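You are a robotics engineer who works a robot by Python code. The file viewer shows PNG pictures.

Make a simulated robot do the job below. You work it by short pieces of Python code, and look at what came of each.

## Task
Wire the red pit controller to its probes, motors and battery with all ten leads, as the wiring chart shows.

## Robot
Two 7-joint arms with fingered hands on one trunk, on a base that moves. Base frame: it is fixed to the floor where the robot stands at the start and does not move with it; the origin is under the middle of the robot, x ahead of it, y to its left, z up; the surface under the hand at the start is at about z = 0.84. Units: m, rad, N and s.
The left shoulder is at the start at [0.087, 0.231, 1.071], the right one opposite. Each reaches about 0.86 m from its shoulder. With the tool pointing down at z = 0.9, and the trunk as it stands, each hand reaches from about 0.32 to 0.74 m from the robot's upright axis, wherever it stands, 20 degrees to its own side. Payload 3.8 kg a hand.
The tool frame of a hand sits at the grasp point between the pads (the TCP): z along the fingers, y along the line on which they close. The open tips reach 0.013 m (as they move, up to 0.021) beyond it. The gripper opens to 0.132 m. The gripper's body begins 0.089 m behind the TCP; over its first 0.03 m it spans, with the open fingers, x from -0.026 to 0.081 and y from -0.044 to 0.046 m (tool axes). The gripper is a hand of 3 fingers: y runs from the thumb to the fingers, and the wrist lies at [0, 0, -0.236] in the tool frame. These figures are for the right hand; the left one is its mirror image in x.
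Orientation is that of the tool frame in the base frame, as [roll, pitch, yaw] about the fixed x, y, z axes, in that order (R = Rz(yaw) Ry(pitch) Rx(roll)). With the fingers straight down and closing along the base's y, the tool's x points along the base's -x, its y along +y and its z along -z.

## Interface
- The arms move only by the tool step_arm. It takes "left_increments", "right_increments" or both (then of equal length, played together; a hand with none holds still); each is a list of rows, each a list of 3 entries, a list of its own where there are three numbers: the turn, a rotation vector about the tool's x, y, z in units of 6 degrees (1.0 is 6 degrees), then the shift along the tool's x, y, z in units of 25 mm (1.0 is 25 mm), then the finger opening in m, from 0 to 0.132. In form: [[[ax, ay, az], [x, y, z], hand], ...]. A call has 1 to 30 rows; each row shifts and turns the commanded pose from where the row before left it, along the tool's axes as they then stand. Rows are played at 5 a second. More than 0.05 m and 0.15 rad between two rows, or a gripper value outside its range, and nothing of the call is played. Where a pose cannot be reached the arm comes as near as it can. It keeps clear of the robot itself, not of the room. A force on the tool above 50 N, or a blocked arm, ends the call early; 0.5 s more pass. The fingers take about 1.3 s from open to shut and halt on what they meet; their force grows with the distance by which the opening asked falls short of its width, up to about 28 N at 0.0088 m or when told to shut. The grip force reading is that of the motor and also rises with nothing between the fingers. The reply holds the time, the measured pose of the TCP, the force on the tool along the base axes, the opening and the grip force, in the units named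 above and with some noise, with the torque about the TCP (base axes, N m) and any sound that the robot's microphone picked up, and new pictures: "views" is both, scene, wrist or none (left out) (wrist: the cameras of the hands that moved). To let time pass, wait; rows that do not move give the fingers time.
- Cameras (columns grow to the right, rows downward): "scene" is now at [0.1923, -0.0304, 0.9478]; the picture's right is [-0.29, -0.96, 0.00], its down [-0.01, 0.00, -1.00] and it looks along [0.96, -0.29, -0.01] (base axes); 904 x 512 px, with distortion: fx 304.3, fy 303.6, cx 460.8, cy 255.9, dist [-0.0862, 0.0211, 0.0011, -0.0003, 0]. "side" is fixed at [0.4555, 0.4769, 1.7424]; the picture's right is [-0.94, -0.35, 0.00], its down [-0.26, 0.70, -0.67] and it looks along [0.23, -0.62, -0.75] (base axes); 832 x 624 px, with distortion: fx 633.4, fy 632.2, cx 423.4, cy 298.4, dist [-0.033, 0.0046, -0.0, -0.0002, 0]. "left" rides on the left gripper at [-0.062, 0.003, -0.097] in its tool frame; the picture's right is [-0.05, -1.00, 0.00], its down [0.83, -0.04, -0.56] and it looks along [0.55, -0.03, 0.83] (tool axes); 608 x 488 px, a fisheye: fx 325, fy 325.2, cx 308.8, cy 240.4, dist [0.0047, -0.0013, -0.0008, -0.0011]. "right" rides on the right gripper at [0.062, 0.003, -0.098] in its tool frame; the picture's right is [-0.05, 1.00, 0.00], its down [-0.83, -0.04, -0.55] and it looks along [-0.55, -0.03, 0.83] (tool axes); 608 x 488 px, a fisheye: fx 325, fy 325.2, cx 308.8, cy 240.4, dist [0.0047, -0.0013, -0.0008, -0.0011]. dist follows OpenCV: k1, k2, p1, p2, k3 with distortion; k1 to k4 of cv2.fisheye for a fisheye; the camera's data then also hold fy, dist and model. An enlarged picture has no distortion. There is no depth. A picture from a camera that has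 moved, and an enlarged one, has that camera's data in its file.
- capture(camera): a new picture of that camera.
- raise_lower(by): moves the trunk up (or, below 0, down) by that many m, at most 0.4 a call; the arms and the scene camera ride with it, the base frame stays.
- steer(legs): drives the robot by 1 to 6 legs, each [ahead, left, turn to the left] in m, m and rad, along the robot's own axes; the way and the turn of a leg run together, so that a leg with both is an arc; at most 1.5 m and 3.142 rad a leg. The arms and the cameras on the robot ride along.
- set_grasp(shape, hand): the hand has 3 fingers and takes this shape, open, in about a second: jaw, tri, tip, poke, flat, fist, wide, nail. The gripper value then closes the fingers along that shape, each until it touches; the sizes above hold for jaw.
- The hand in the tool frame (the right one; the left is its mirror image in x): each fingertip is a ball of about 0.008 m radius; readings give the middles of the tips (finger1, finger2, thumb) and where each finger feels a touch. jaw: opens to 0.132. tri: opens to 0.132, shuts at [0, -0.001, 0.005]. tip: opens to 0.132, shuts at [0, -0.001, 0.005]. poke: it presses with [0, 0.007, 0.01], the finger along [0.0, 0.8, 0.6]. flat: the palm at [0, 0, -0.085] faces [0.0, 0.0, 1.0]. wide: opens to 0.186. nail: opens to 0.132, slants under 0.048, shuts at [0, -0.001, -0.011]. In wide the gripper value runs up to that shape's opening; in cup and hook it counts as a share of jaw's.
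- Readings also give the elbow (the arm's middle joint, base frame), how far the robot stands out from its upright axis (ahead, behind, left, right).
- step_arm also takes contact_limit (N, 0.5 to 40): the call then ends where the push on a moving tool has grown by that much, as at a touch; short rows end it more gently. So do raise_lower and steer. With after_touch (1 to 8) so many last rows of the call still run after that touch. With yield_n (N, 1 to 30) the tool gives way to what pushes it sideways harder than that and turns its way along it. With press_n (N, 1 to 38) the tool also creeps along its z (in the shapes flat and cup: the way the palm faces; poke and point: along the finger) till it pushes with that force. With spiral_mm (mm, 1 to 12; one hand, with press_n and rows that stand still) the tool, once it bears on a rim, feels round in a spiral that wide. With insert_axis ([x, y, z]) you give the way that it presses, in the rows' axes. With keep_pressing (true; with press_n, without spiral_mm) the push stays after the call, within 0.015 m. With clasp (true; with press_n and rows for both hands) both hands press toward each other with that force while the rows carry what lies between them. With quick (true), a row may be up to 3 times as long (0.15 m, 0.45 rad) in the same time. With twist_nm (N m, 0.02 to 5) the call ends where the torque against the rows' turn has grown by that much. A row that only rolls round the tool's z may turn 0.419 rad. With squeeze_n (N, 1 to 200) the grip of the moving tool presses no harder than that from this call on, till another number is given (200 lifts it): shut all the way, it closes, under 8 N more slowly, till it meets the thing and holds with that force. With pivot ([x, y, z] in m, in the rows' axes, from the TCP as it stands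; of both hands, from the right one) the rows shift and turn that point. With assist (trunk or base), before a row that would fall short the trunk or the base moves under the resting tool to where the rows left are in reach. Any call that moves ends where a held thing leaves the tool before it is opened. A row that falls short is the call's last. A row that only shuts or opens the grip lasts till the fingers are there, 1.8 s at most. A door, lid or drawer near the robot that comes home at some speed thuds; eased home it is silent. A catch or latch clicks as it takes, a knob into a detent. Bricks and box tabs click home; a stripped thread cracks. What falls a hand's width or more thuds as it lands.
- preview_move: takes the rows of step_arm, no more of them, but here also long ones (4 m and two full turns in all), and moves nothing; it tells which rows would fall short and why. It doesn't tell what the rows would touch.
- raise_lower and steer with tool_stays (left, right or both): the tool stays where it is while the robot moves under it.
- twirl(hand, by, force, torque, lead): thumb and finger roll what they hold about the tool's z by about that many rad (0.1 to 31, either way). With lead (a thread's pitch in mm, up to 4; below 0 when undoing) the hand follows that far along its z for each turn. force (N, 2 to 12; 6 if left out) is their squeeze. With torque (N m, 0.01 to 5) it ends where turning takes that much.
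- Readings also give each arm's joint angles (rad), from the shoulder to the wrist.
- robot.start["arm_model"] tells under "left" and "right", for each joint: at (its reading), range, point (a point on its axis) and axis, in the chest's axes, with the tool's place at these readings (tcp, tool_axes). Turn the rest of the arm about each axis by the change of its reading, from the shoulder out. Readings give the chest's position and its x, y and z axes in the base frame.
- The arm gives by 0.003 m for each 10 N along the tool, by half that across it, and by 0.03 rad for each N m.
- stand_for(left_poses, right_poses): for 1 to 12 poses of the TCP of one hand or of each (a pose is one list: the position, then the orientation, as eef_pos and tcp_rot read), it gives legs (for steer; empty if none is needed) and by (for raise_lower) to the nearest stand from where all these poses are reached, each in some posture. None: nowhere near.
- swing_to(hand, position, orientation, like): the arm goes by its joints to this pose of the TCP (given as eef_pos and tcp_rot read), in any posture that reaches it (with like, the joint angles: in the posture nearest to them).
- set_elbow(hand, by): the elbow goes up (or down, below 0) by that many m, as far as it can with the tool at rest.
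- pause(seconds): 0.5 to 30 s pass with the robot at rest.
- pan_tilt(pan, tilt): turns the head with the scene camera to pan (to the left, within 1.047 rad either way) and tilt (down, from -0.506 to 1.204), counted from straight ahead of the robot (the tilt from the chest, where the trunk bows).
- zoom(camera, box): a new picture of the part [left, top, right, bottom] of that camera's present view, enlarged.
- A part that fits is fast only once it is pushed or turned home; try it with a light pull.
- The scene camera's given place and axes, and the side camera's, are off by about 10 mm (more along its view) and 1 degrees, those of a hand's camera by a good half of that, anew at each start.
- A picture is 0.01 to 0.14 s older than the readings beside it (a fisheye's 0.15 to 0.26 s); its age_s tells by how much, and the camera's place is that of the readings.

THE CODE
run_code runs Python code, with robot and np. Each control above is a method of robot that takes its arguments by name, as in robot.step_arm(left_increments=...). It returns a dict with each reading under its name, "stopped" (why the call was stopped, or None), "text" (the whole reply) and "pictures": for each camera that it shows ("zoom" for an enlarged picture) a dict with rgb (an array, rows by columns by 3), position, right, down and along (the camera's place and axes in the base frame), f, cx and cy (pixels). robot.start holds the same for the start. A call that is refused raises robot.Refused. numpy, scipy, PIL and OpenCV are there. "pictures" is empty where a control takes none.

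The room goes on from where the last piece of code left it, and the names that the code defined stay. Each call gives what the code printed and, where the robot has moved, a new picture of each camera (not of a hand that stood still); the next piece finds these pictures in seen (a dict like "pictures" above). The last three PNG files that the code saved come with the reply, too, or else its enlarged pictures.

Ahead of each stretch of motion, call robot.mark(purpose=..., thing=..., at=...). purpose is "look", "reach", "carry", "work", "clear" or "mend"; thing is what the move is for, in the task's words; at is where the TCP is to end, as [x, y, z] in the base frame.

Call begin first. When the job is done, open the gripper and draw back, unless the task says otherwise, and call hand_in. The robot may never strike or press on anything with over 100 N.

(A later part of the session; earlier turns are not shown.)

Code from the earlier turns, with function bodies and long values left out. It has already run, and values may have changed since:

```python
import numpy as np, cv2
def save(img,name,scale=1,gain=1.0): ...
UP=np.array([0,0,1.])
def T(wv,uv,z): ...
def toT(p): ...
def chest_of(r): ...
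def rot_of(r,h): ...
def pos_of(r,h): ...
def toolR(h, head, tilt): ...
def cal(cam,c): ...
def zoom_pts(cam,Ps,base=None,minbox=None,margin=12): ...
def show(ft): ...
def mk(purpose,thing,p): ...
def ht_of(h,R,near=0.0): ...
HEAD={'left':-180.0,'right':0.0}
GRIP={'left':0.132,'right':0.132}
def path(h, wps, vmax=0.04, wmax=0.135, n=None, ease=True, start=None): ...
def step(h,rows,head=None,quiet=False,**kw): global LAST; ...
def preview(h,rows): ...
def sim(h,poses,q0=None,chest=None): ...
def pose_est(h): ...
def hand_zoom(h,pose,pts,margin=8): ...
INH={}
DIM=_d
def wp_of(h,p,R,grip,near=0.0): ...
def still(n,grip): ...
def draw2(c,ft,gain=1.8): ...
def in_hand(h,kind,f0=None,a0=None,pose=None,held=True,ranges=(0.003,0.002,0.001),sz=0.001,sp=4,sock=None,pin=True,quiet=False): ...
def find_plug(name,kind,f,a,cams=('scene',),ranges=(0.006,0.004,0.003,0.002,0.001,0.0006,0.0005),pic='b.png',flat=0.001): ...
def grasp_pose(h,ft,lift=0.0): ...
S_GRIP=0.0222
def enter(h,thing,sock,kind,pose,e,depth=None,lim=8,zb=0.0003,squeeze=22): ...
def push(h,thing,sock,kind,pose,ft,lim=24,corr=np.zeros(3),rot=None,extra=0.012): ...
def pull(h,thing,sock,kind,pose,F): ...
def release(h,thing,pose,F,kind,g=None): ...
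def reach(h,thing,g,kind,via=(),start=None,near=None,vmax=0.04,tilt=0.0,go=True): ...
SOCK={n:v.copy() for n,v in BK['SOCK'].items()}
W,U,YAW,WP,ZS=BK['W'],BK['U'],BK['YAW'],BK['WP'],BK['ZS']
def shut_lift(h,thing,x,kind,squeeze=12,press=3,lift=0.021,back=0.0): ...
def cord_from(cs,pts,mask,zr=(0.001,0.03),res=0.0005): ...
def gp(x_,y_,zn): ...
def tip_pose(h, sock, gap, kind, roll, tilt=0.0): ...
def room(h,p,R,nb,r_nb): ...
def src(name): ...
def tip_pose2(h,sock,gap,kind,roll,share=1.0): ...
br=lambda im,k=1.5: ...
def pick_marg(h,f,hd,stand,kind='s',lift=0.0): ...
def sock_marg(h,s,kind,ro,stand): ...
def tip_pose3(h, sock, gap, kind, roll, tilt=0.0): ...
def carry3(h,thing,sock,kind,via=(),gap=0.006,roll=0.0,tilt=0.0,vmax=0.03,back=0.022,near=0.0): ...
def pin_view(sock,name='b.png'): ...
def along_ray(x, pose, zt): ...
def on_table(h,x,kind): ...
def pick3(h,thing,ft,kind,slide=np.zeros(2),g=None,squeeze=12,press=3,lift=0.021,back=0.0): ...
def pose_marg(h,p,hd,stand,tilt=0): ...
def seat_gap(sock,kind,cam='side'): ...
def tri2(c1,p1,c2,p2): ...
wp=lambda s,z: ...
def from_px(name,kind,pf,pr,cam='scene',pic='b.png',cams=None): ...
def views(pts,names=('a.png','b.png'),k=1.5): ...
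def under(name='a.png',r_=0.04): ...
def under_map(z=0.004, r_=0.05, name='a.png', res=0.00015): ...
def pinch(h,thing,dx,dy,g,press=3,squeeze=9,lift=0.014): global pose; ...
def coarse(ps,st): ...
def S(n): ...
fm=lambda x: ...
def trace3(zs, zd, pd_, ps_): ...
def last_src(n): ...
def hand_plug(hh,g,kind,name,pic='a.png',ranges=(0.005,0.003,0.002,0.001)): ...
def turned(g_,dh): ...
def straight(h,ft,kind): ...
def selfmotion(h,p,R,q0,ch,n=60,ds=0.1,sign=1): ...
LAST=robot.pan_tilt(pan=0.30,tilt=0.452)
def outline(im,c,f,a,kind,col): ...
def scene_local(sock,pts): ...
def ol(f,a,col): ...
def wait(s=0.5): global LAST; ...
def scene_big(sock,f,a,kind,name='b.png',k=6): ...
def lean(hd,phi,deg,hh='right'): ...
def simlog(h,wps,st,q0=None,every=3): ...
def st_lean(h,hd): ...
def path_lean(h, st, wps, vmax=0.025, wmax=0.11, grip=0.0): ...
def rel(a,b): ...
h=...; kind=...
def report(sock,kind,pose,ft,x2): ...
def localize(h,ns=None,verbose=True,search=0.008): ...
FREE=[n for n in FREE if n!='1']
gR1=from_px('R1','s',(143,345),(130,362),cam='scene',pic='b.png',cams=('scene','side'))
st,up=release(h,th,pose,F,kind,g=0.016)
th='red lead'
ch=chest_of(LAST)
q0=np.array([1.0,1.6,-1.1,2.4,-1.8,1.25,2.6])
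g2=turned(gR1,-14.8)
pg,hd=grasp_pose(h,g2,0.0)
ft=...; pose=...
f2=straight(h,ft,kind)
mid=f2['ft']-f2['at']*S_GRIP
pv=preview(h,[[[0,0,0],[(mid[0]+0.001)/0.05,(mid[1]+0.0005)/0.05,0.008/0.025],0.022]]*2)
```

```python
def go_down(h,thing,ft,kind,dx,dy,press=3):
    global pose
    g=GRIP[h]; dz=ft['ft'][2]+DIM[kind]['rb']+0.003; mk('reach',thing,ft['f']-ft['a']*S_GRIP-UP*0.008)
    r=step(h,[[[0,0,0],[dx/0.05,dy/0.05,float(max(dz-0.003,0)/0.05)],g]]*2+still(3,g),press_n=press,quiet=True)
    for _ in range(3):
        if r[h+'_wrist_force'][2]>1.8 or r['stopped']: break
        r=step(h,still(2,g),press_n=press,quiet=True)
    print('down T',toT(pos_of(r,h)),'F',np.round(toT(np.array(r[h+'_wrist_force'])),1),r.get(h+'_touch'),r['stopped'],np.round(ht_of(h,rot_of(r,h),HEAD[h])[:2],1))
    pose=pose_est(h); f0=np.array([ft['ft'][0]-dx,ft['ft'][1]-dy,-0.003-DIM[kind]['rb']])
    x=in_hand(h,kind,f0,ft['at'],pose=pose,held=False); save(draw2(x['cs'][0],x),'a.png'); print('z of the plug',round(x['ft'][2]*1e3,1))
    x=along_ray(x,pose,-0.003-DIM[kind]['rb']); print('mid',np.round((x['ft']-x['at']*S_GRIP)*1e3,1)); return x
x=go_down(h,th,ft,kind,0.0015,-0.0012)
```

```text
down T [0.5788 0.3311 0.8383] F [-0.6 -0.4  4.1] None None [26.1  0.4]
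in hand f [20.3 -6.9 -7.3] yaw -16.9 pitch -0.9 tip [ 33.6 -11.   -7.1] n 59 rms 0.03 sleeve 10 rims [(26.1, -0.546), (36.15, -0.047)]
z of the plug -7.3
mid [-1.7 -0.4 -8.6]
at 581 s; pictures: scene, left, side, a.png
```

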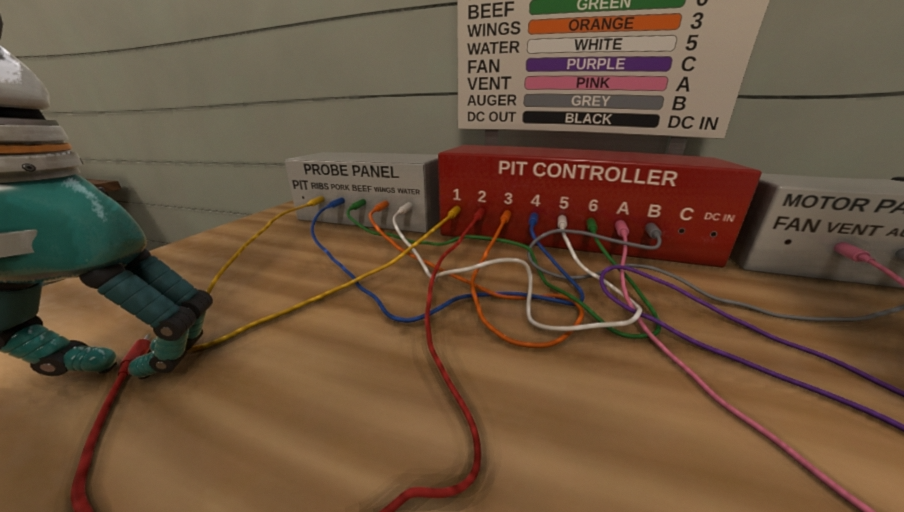

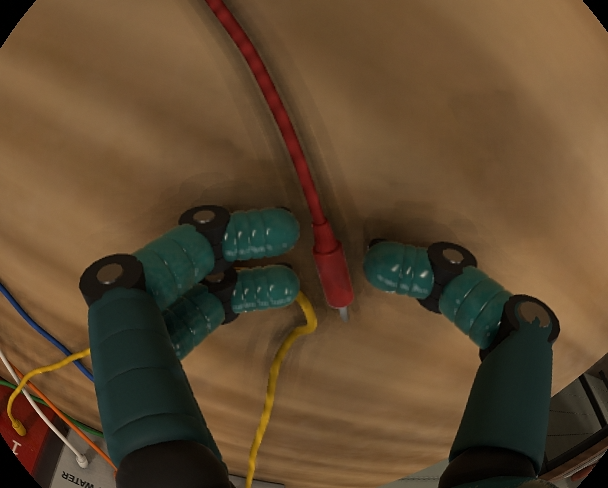

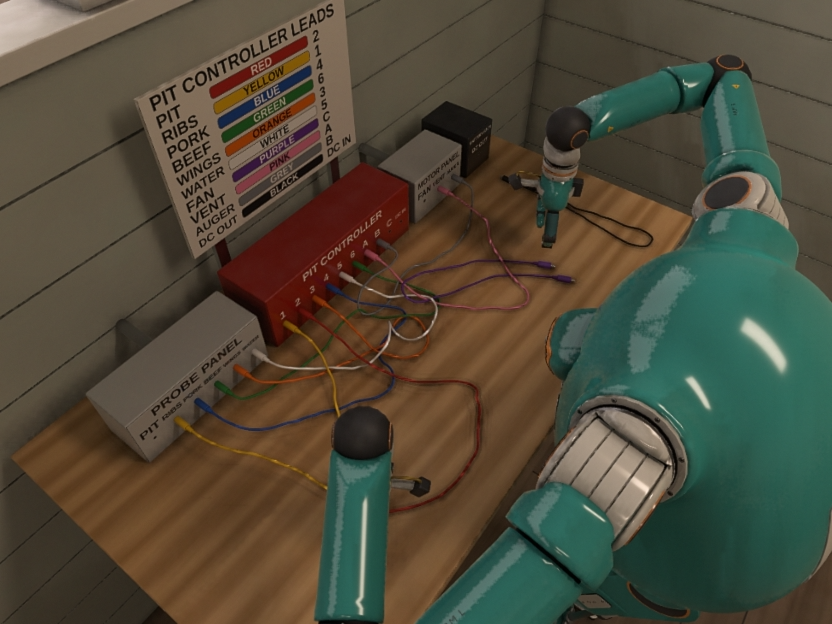

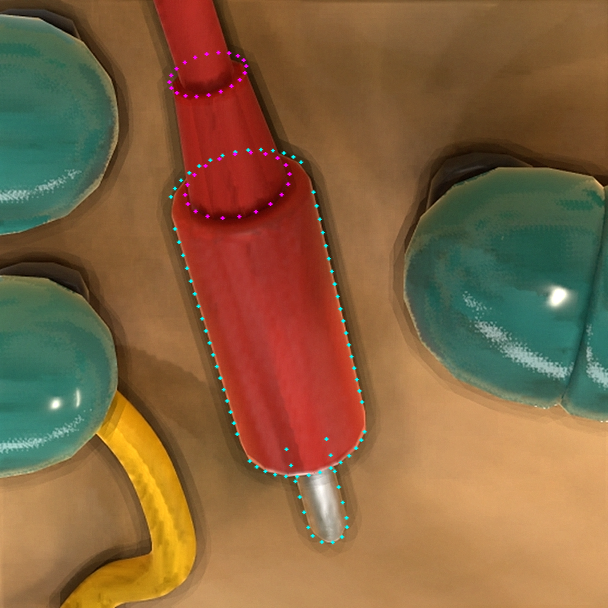

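```python
x=shut_lift(h,th,x,kind,12,3.5,0.021,0.0); print(x['ok'],show(x))
wait(); x2=in_hand(h,kind,x['ft'],x['at'],ranges=(0.0008,0.0006),sz=0.002); INH[h]=(x2['ft'],x2['at']); sock='PIT'; save(draw2(x2['cs'][0],x2),'a.png')
for rl in (-7,-9,-11): print(rl,room(h,*tip_pose3(h,sock,-0.0139,kind,rl),'RIBS',0.0055))
```

```text
shut: width 0.0046 gf 10.5 [[-0.0116, 0.0026, -0.0081], [0.011, 0.0049, -0.0094], [0.001, -0.0042, -0.0073]]
lifted: width 0.0026 gf 12.2 F [-0.1  0.5  0. ]
in hand f [22.1 -2.4 -5.9] yaw -1.8 pitch -0.3 n 30 rms 0.06
True f(T)=[0.5979 0.3433 0.8662] head 28.0 pitch -0.0 n=30 rms=0.06
in hand f [22.3 -2.5 -5.8] yaw -1.7 pitch 0.3 tip [36.1 -2.9 -5.9] n 31 rms 0.06 sleeve 5 rims [(26.1, -0.62), (36.15, -0.037)]
-7 [np.float64(4.7), np.float64(7.2), np.float64(6.0), np.float64(61.7), np.float64(52.0)]
-9 [np.float64(6.0), np.float64(8.1), np.float64(7.2), np.float64(61.9), np.float64(52.1)]
-11 [np.float64(7.4), np.float64(9.0), np.float64(8.4), np.float64(62.0), np.float64(52.2)]
at 584 s; pictures: scene, left, side, a.png
```

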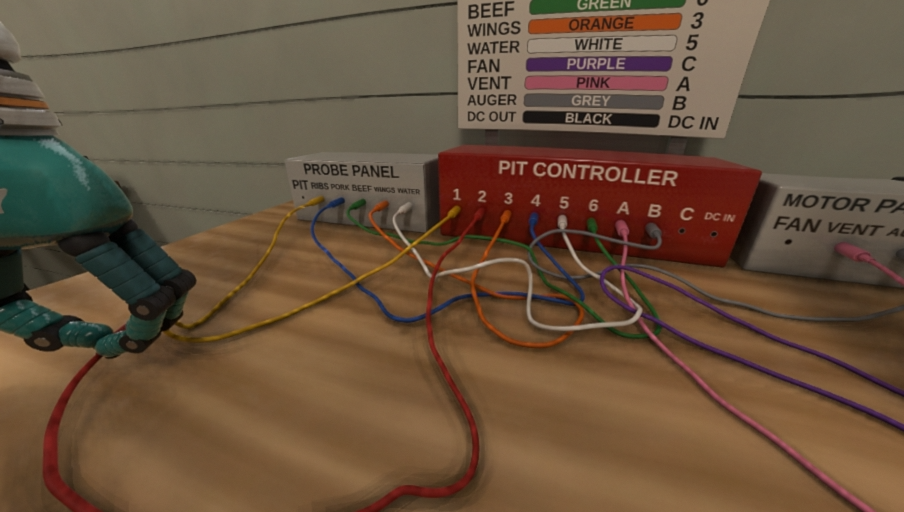

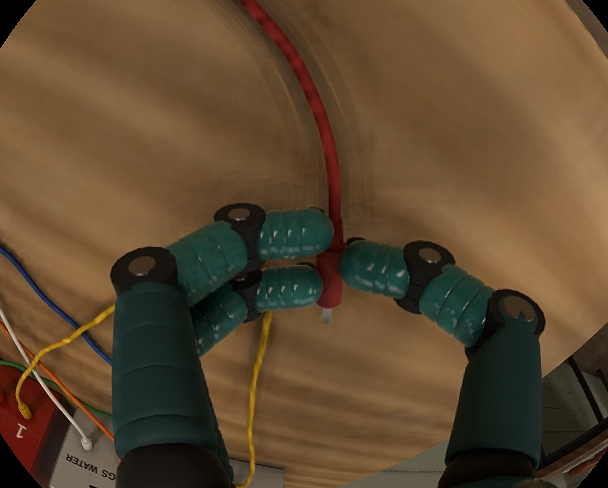

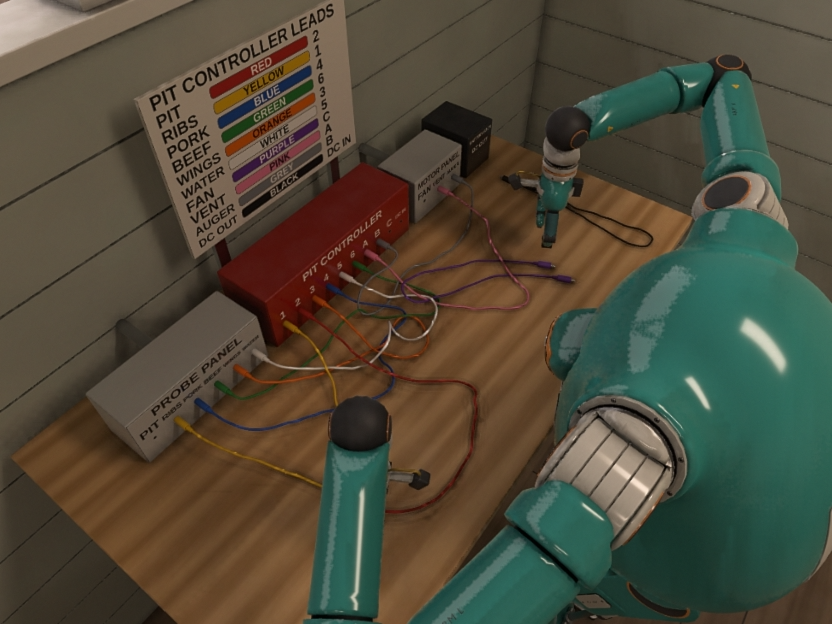

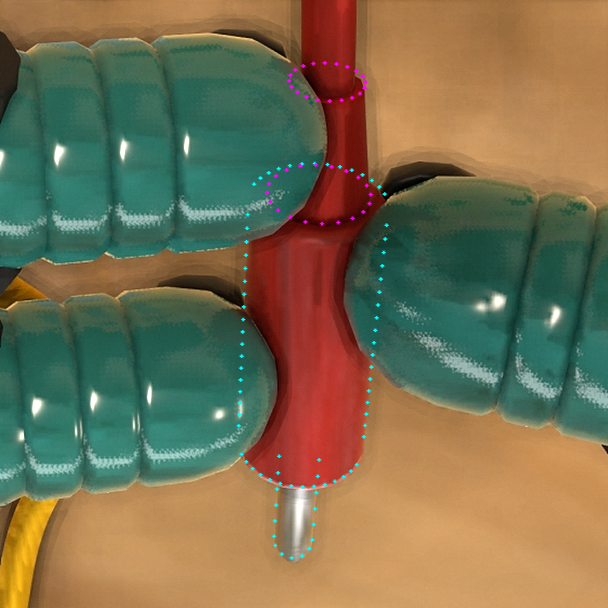

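```python
roll=-7.0
p_,R_=tip_pose3(h,sock,0.008,kind,roll,0.0); e_=wp_of(h,p_,R_,0.0)
via=[(T(0.60,0.36,0.92),18,0,0.0),(T(0.70,0.43,0.99),6,4,0.0,e_[4]*0.4),(T(0.805,0.447,0.945),-1,0,0.0,e_[4]*0.9)]
out=carry3(h,th,sock,kind,via=via,roll=roll,tilt=0.0,gap=0.008)
if out:
    pose,ft,e=out; report(sock,kind,pose,ft,x2)
```

```text
16 every row is in reach | sim (np.float64(0.0), np.float64(0.03))
t=588.3 left T=[0.8657 0.4468 0.8783] head -1.6 tilt 0.1 roll [-7.2 -0.  -0. ] F(w,u,z)=[-0.2 -0.2  0.7] width 0.0024 gf 11.7 q=[ 1.21  1.04 -0.61  0.97 -1.81  1.67  1.64] stop=None
   > left_mean force: [0.17, 0.16, -0.13]
   > left_touch: [[-0.0084, 0.0015, -0.005], [0.0095, 0.0042, -0.0056], [0.0015, -0.0049, -0.0067]]
   > right_mean force: [0.36, 0.01, -0.01]
   > left joints allow a turn about the tool's z of: [4.538, -1.396]
   > stops so far: 1
localize ['PIT'] shift [ 1.  -0.2  1.2] res 0.0
in hand f [23.  -2.2 -5.5] yaw -1.1 pitch -1.6 tip [36.9 -2.5 -5.1] n 30 rms 0.07 sleeve 4 rims [(26.1, -0.61)]
tip - socket (w,u,z) mm [-5.6  0.9 -0.9] face gap 19.5 head -0.7 pitch -1.7
with the table fit [-6.4  1.4 -0.2]
scene off [-1.1 -0.6] px per mm (w,u,z) [[15.5, -5.0], [-16.3, -1.5], [-4.9, -19.8]]
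at 588 s; pictures: scene, left, side, a.png, b.png
```

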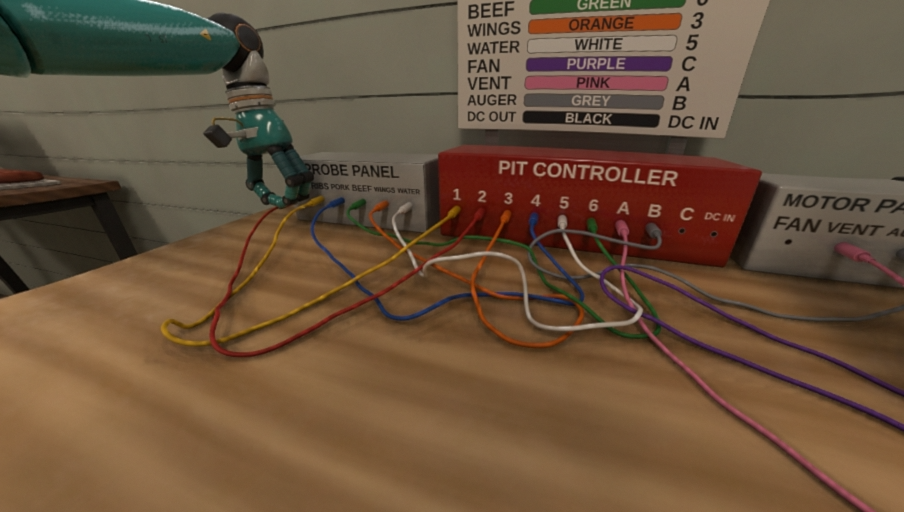

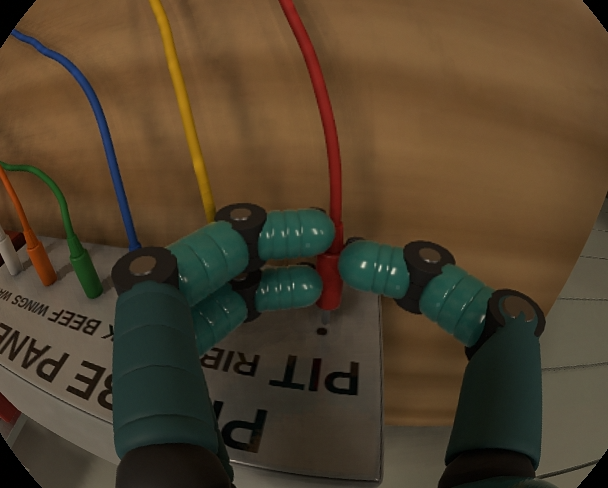

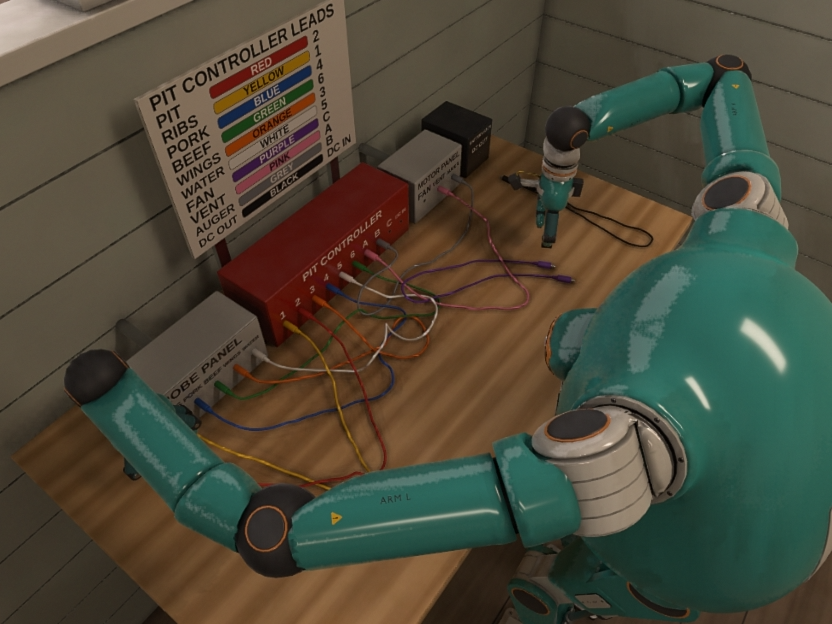

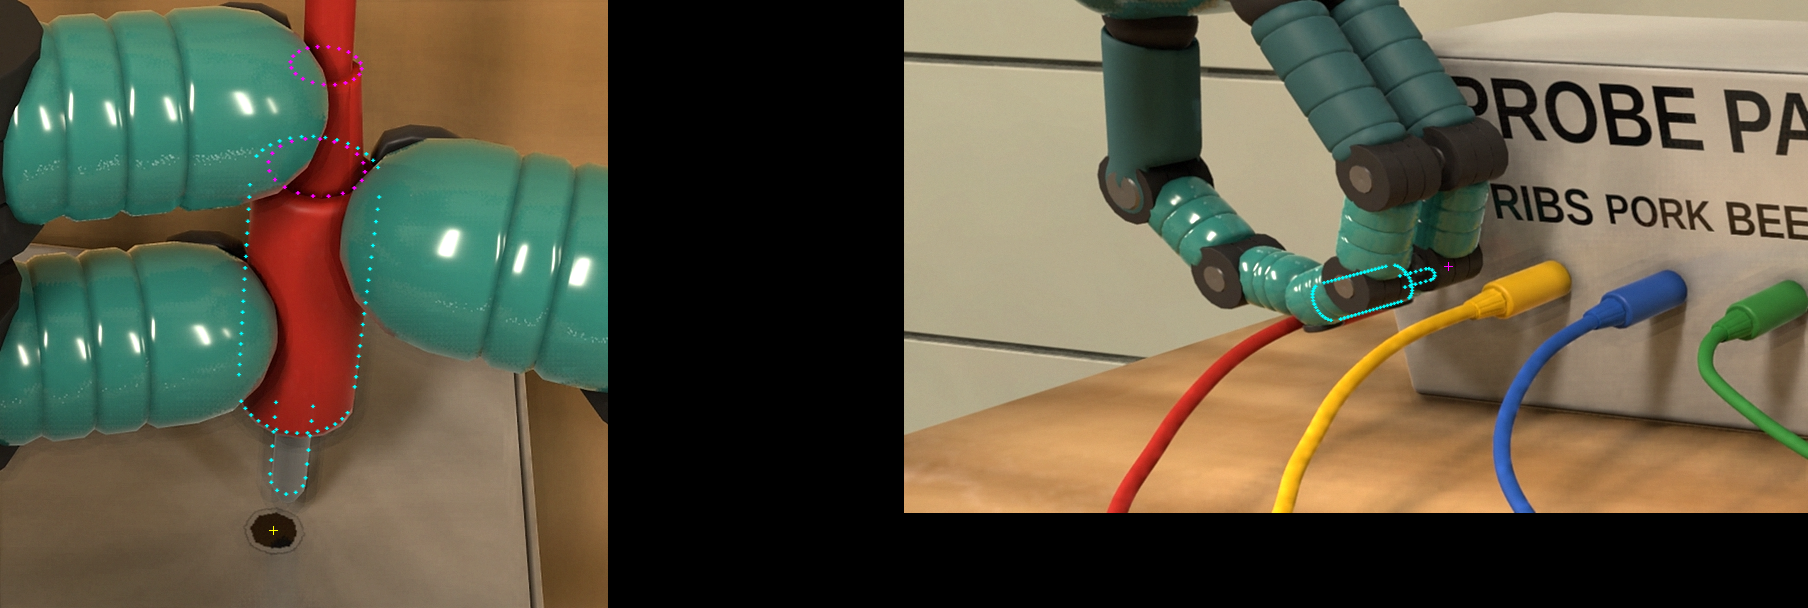

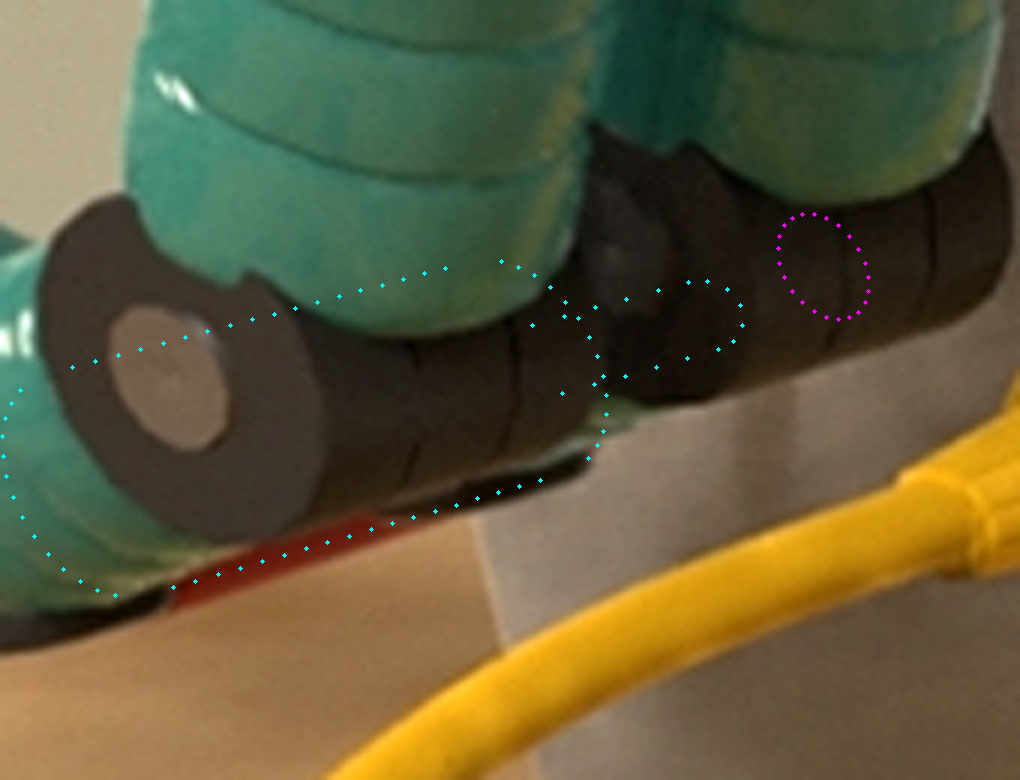

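```python
e=np.array([-0.0053,0.001,-0.0005])
pose,ft,e,F=enter(h,th,sock,kind,pose,e,zb=0.0002,squeeze=12); print(LAST['left_width'],LAST['left_touch'])
```

```text
entered: F [-2.3 -0.6 -0. ] tq [ 0.01 -0.05  0.01] gf 11.9 [] 
localize [] shift [0. 0. 0.] res 0.0
(last shift kept)
in hand f [23.4 -2.4 -5.2] yaw -5.9 pitch -0.6 tip [37.2 -3.8 -5.1] n 16 rms 0.07 sleeve 5 rims [(26.15, -0.415)]
tip - socket (w,u,z) mm [ 5.5  0.3 -0.1] face gap 8.4 head 4.3 pitch -1.3
0.0027 [[-0.0083, 0.0018, -0.0048], [0.0101, 0.0043, -0.0067], [0.0004, -0.0054, -0.0061]]
at 590 s; pictures: scene, left, side, a.png
```

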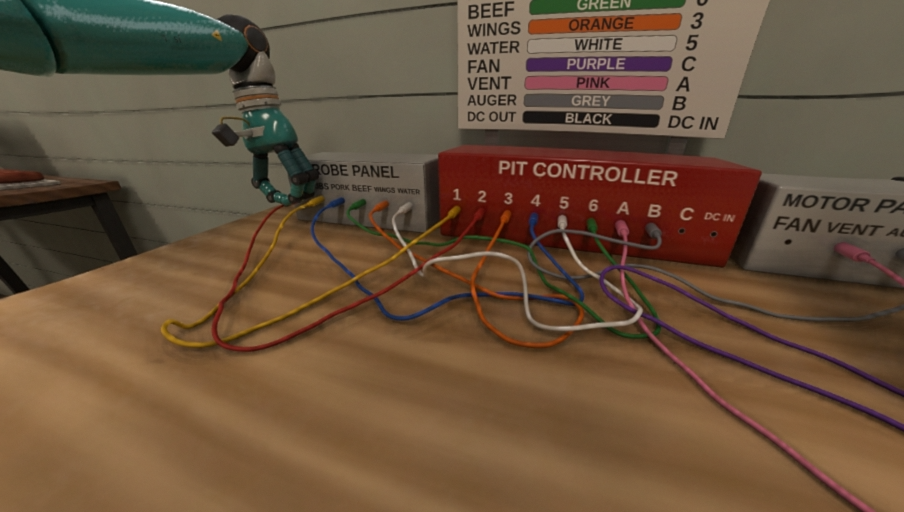

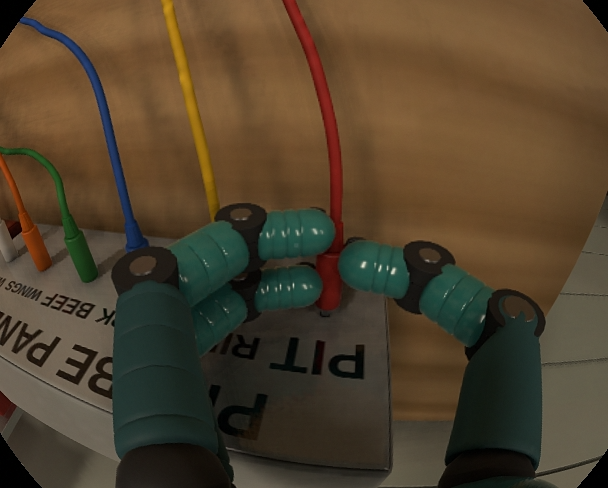

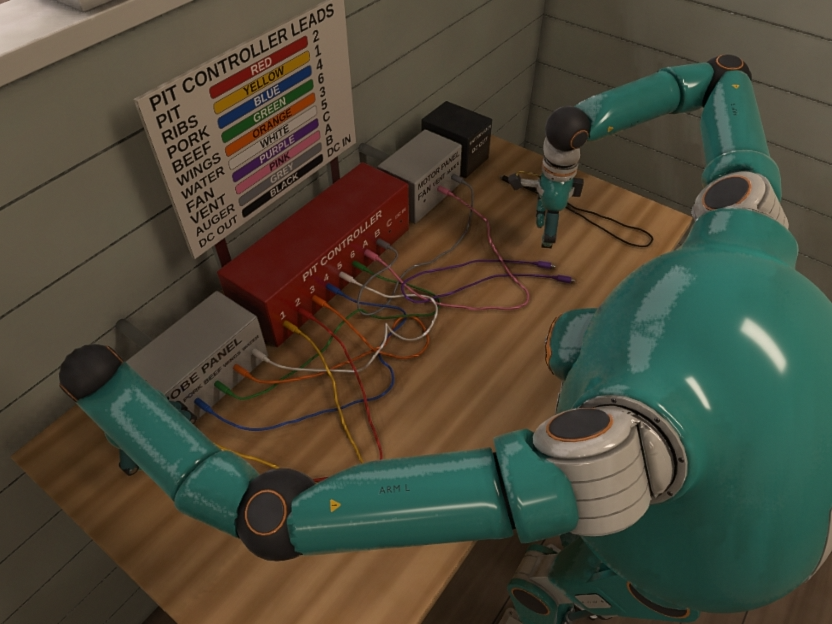

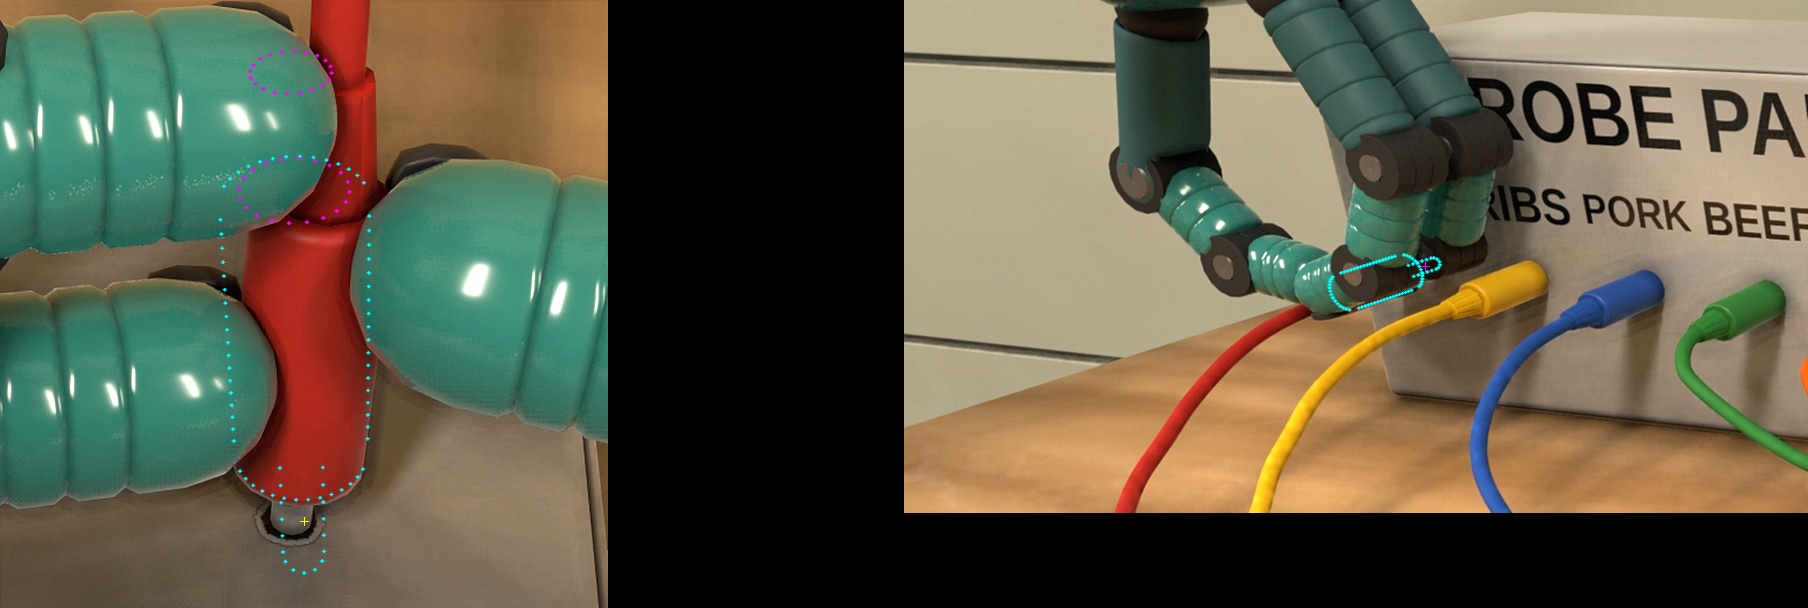

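```python
INH[h]=(np.array([0.023,-0.0023,-0.0053]),x2['at'])
exec(last_src('push')[1].replace('extra=0.012):','extra=0.012,squeeze=None):').replace('contact_limit=lim,quiet=True)','contact_limit=lim,quiet=True,**({} if squeeze is None else dict(squeeze_n=squeeze)))'))
pose,ft,F,hd=push(h,th,sock,kind,pose,ft,lim=20,corr=-U*0.0002,squeeze=16)
if hd:
    ok,pose,F=pull(h,th,sock,kind,pose,F); print(ok)
```

```text
pushed: F [-8.6 -1.3  2.6] tq [-0.02 -0.22 -0.06] gf 16.3 ['heard: snap'] stopped in row 11 (left hand): the force on the tool changed [[-0.0091, 0.0029, -0.0053], [0.0095, 0.0044, -0.0064], [-0.0001, -0.0053, -0.0059]]
localize [] shift [0. 0. 0.] res 0.0
(last shift kept)
in hand f [19.8 -1.5 -4.9] yaw -0.7 pitch 0.9 tip [33.7 -1.6 -5.1] n 14 rms 0.05 sleeve 5 rims [(26.05, -0.303), (36.2, -0.038)]
tip - socket (w,u,z) mm [13.2 -0.6  0.2] face gap 0.7 head -1.1 pitch 0.6
pull F [ 4.3 -0.7  1.4] gap 0.6 []
True
at 594 s; pictures: scene, left, side, a.png
```

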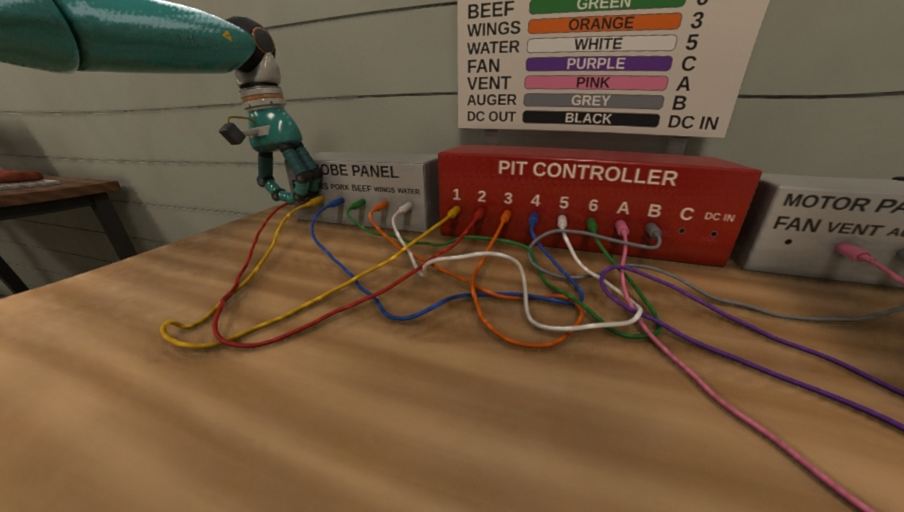

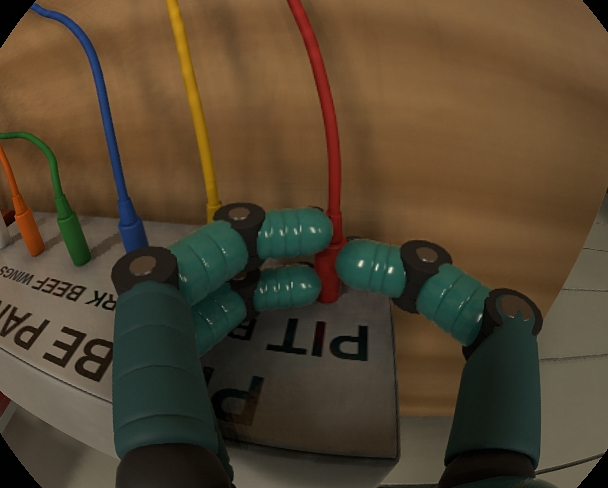

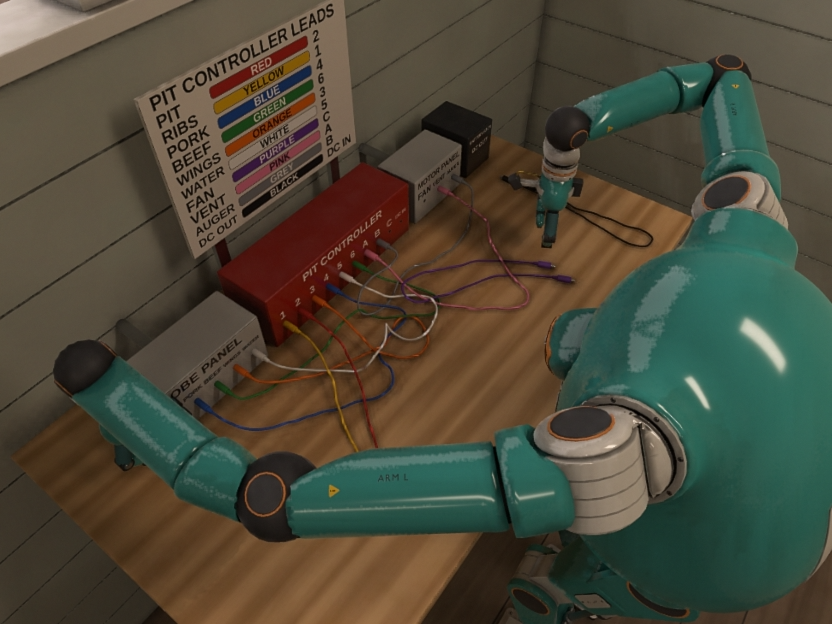

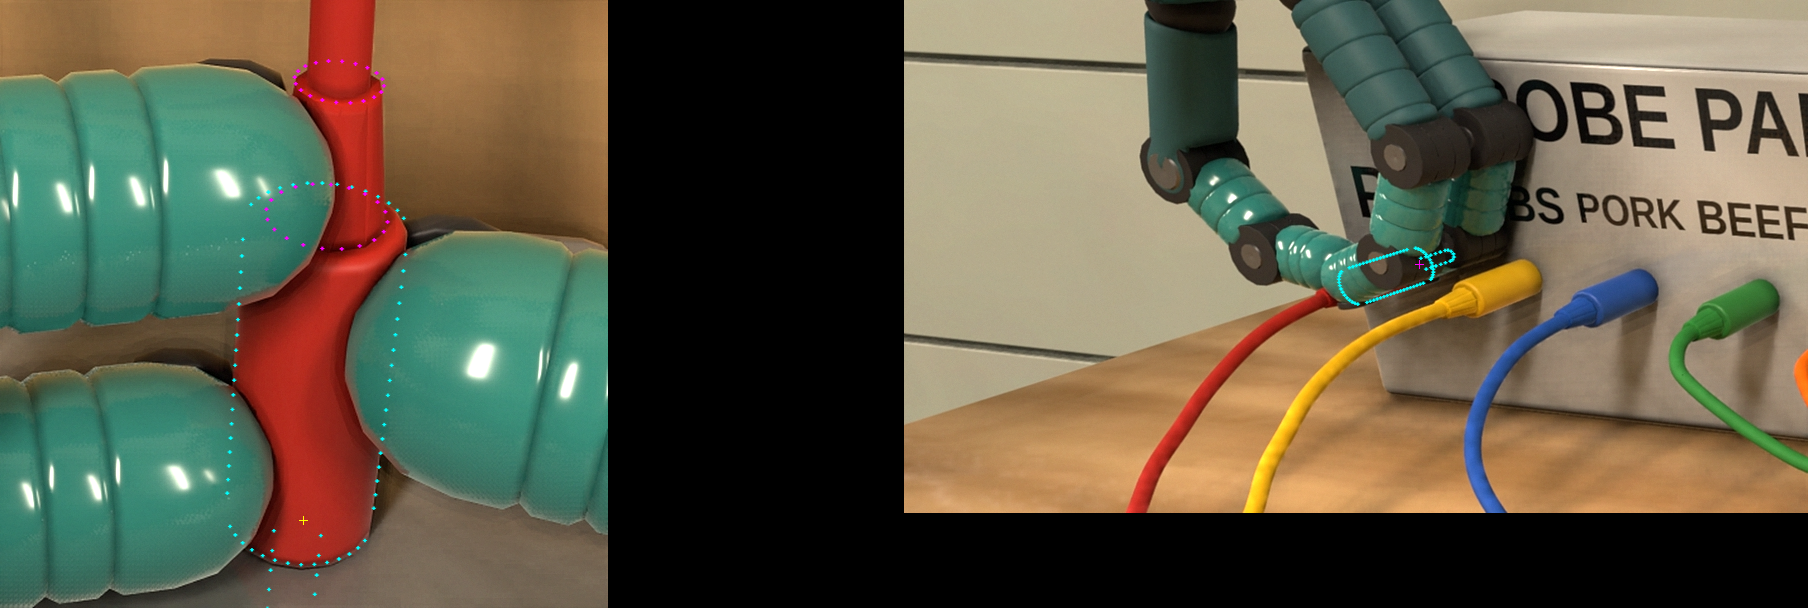

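```python
st,up=release(h,th,pose,F,kind,g=0.016); FREE=[n for n in FREE if n!='PIT']
tg=T(0.62,0.55,1.0); mk('clear',th,tg)
rows,ps,he=path(h,[up,(T(0.81,0.47,0.96),0,0,0.03,st[4]*0.4),(tg,0,0,0.09)],start=st); pv=preview(h,rows); print(len(rows),pv.split('\n')[0][:200],sim(h,ps))
if pv.startswith('every'):
    r=step(h,rows,head=he)
    for n in ['PIT','RIBS','PORK','BEEF','WINGS','WATER','1','2','3','4']: print(n,seat_gap(n,'s')[:3])
    z=cal('side',zoom_pts('side',[SOCK['PIT']+U*0.02,SOCK['WATER']-U*0.01+UP*0.03,SOCK['PIT']-W*0.06,SOCK['WATER']-W*0.06])); save(br(z['rgb'],1.4),'a.png')
    z=cal('scene',zoom_pts('scene',[SOCK['PIT']+U*0.02,SOCK['WATER']-U*0.01+UP*0.03,SOCK['PIT']-W*0.06,SOCK['WATER']-W*0.06])); save(br(z['rgb'],1.4),'b.png')
```

```text
released, width 0.0151 [] None
10 every row is in reach (array([ 0.8787,  2.1601, -0.8482,  1.8564, -1.0983,  1.2822,  1.6335]), np.float64(0.0), np.float64(0.28))
t=597.0 left T=[0.6209 0.5528 1.0007] head -0.3 tilt -0.1 roll [-0.3  0.   0. ] F(w,u,z)=[0.8 0.5 0.5] width 0.0859 gf 0.0 q=[ 0.62  2.23 -0.68  1.83 -0.99  1.2   1.56] stop=None
   > left joints allow a turn about the tool's z of: [4.538, -1.745]
   > stops so far: 1
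PIT (array([-2.5, -2.2, -0.1]), 0.11, 48)
RIBS (array([-2.8, -2.2, -0.1]), 0.09, 48)
PORK (array([-2.4, -2.2, -0.1]), 0.11, 48)
BEEF (array([-2.5, -2.2, -0.1]), 0.1, 48)
WINGS (array([-2.6, -2.1, -0.1]), 0.1, 48)
WATER (array([-3. , -1.7, -0. ]), 0.03, 48)
1 (array([-2.6, -1.4,  0. ]), 0.04, 48)
2 (array([-2.8, -1.4, -0. ]), 0.05, 45)
3 (array([-2.7, -1.2,  0. ]), 0.07, 48)
4 (array([-2.5, -1.4, -0. ]), 0.02, 48)
at 597 s; pictures: scene, left, side, a.png, b.png
```

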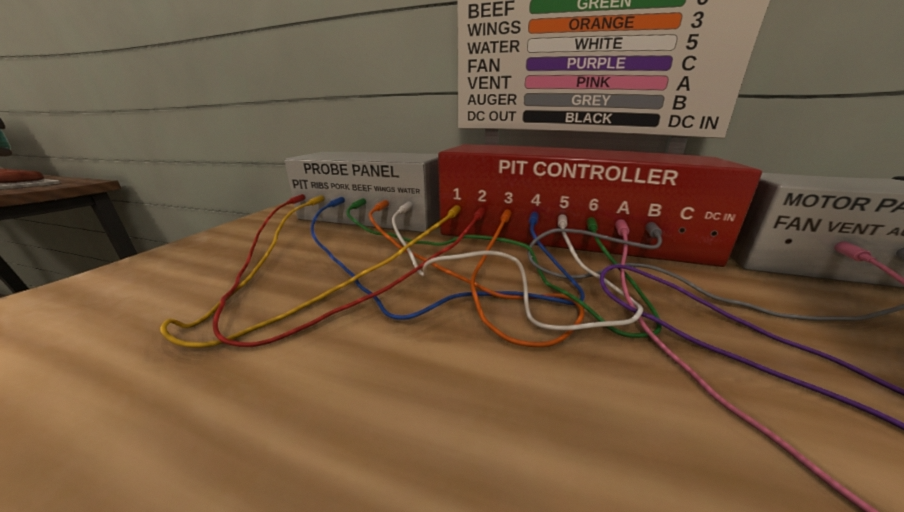

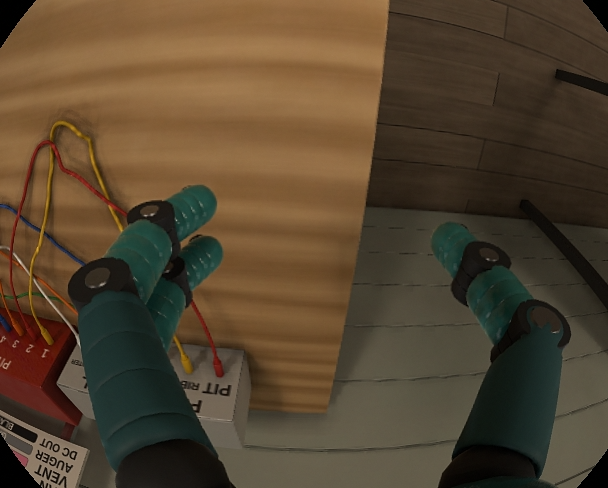

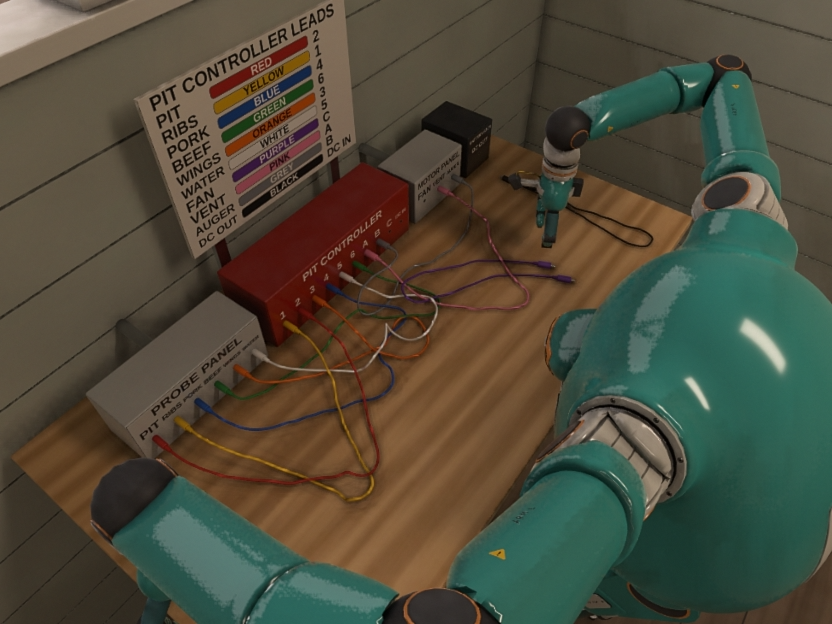

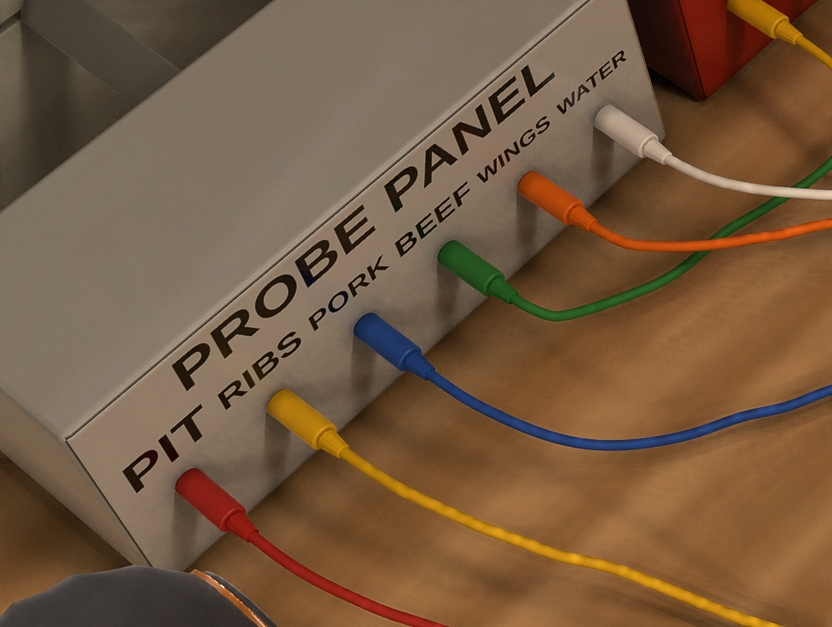

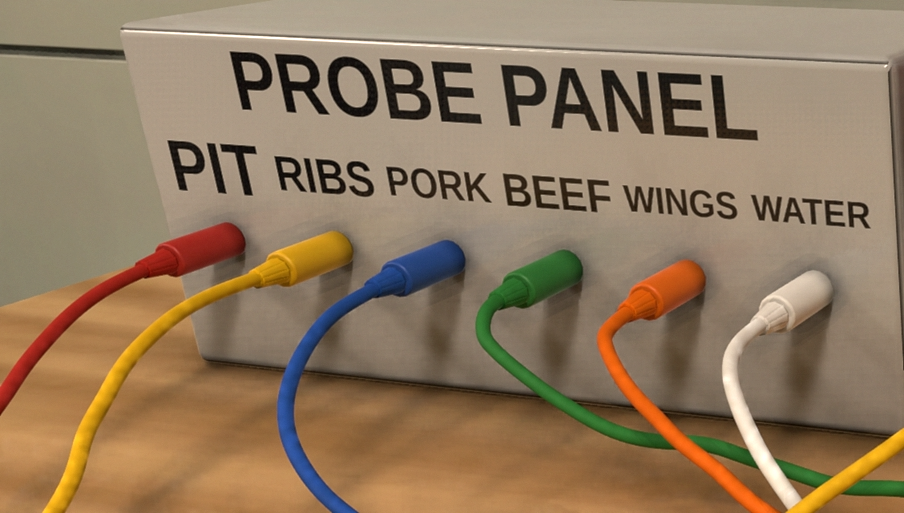

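```python
h='right'; th='purple lead'; kind='b'
mk('look','the motor and battery sockets',pos_of(LAST,h)); LAST=robot.pan_tilt(pan=-0.62,tilt=0.452)
gP1=find_plug('P1','b',gP1['f'],gP1['a'],cams=('scene','side'),pic='b.png'); gP2=find_plug('P2','b',gP2['f'],gP2['a'],cams=('scene','side'),pic='c.png')
ft=reach(h,th,gP1,kind,near=205,vmax=0.03)
if ft is not None:
    wait(); pose=pose_est(h); ft=in_hand(h,kind,ft['ft'],ft['at'],pose,held=False,ranges=(0.003,0.002,0.001)); ft=on_table(h,ft,kind); under_map(z=0.003,name='b.png')
```

```text
P1 f(T)=[ 0.6142 -0.2753  0.8467] head -156.2 pitch -0.1 n=133 rms=0.09
P2 f(T)=[ 0.5641 -0.2639  0.8467] head -156.9 pitch -0.1 n=133 rms=0.08
4 every row is in reach | sim (np.float64(0.0), np.float64(0.19))
t=599.7 right T=[ 0.6343 -0.2657  0.8492] head 209.3 tilt 0.1 roll [-0.1  0.   0. ] F(w,u,z)=[ 1.1 -0.3  0. ] width 0.0248 gf 0.1 q=[ 1.08  1.47 -1.01  2.3  -1.74  1.38 -0.98] stop=None
   > right joints allow a turn about the tool's z of: [4.014, -1.92]
   > stops so far: 1
in hand f [-21.   -2.4   6.1] yaw -5.8 pitch -0.4 tip [-31.2  -3.5   6.2] n 56 rms 0.03 sleeve 10 rims [(26.05, -0.626), (36.25, -0.054)]
f(T)=[ 0.6153 -0.2748  0.8442] head -156.6 pitch -0.3 n=56 rms=0.03
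in hand f [-21.3  -2.4   4. ] yaw -5.8 pitch -0.1 tip [-31.5  -3.4   4. ] n 57 rms 0.04 sleeve 10 rims [(26.05, -0.645), (36.25, -0.047)]
on table: f [-21.2  -2.4   3.8]
at 600 s; pictures: scene, right, side, c.png, a.png, b.png
```

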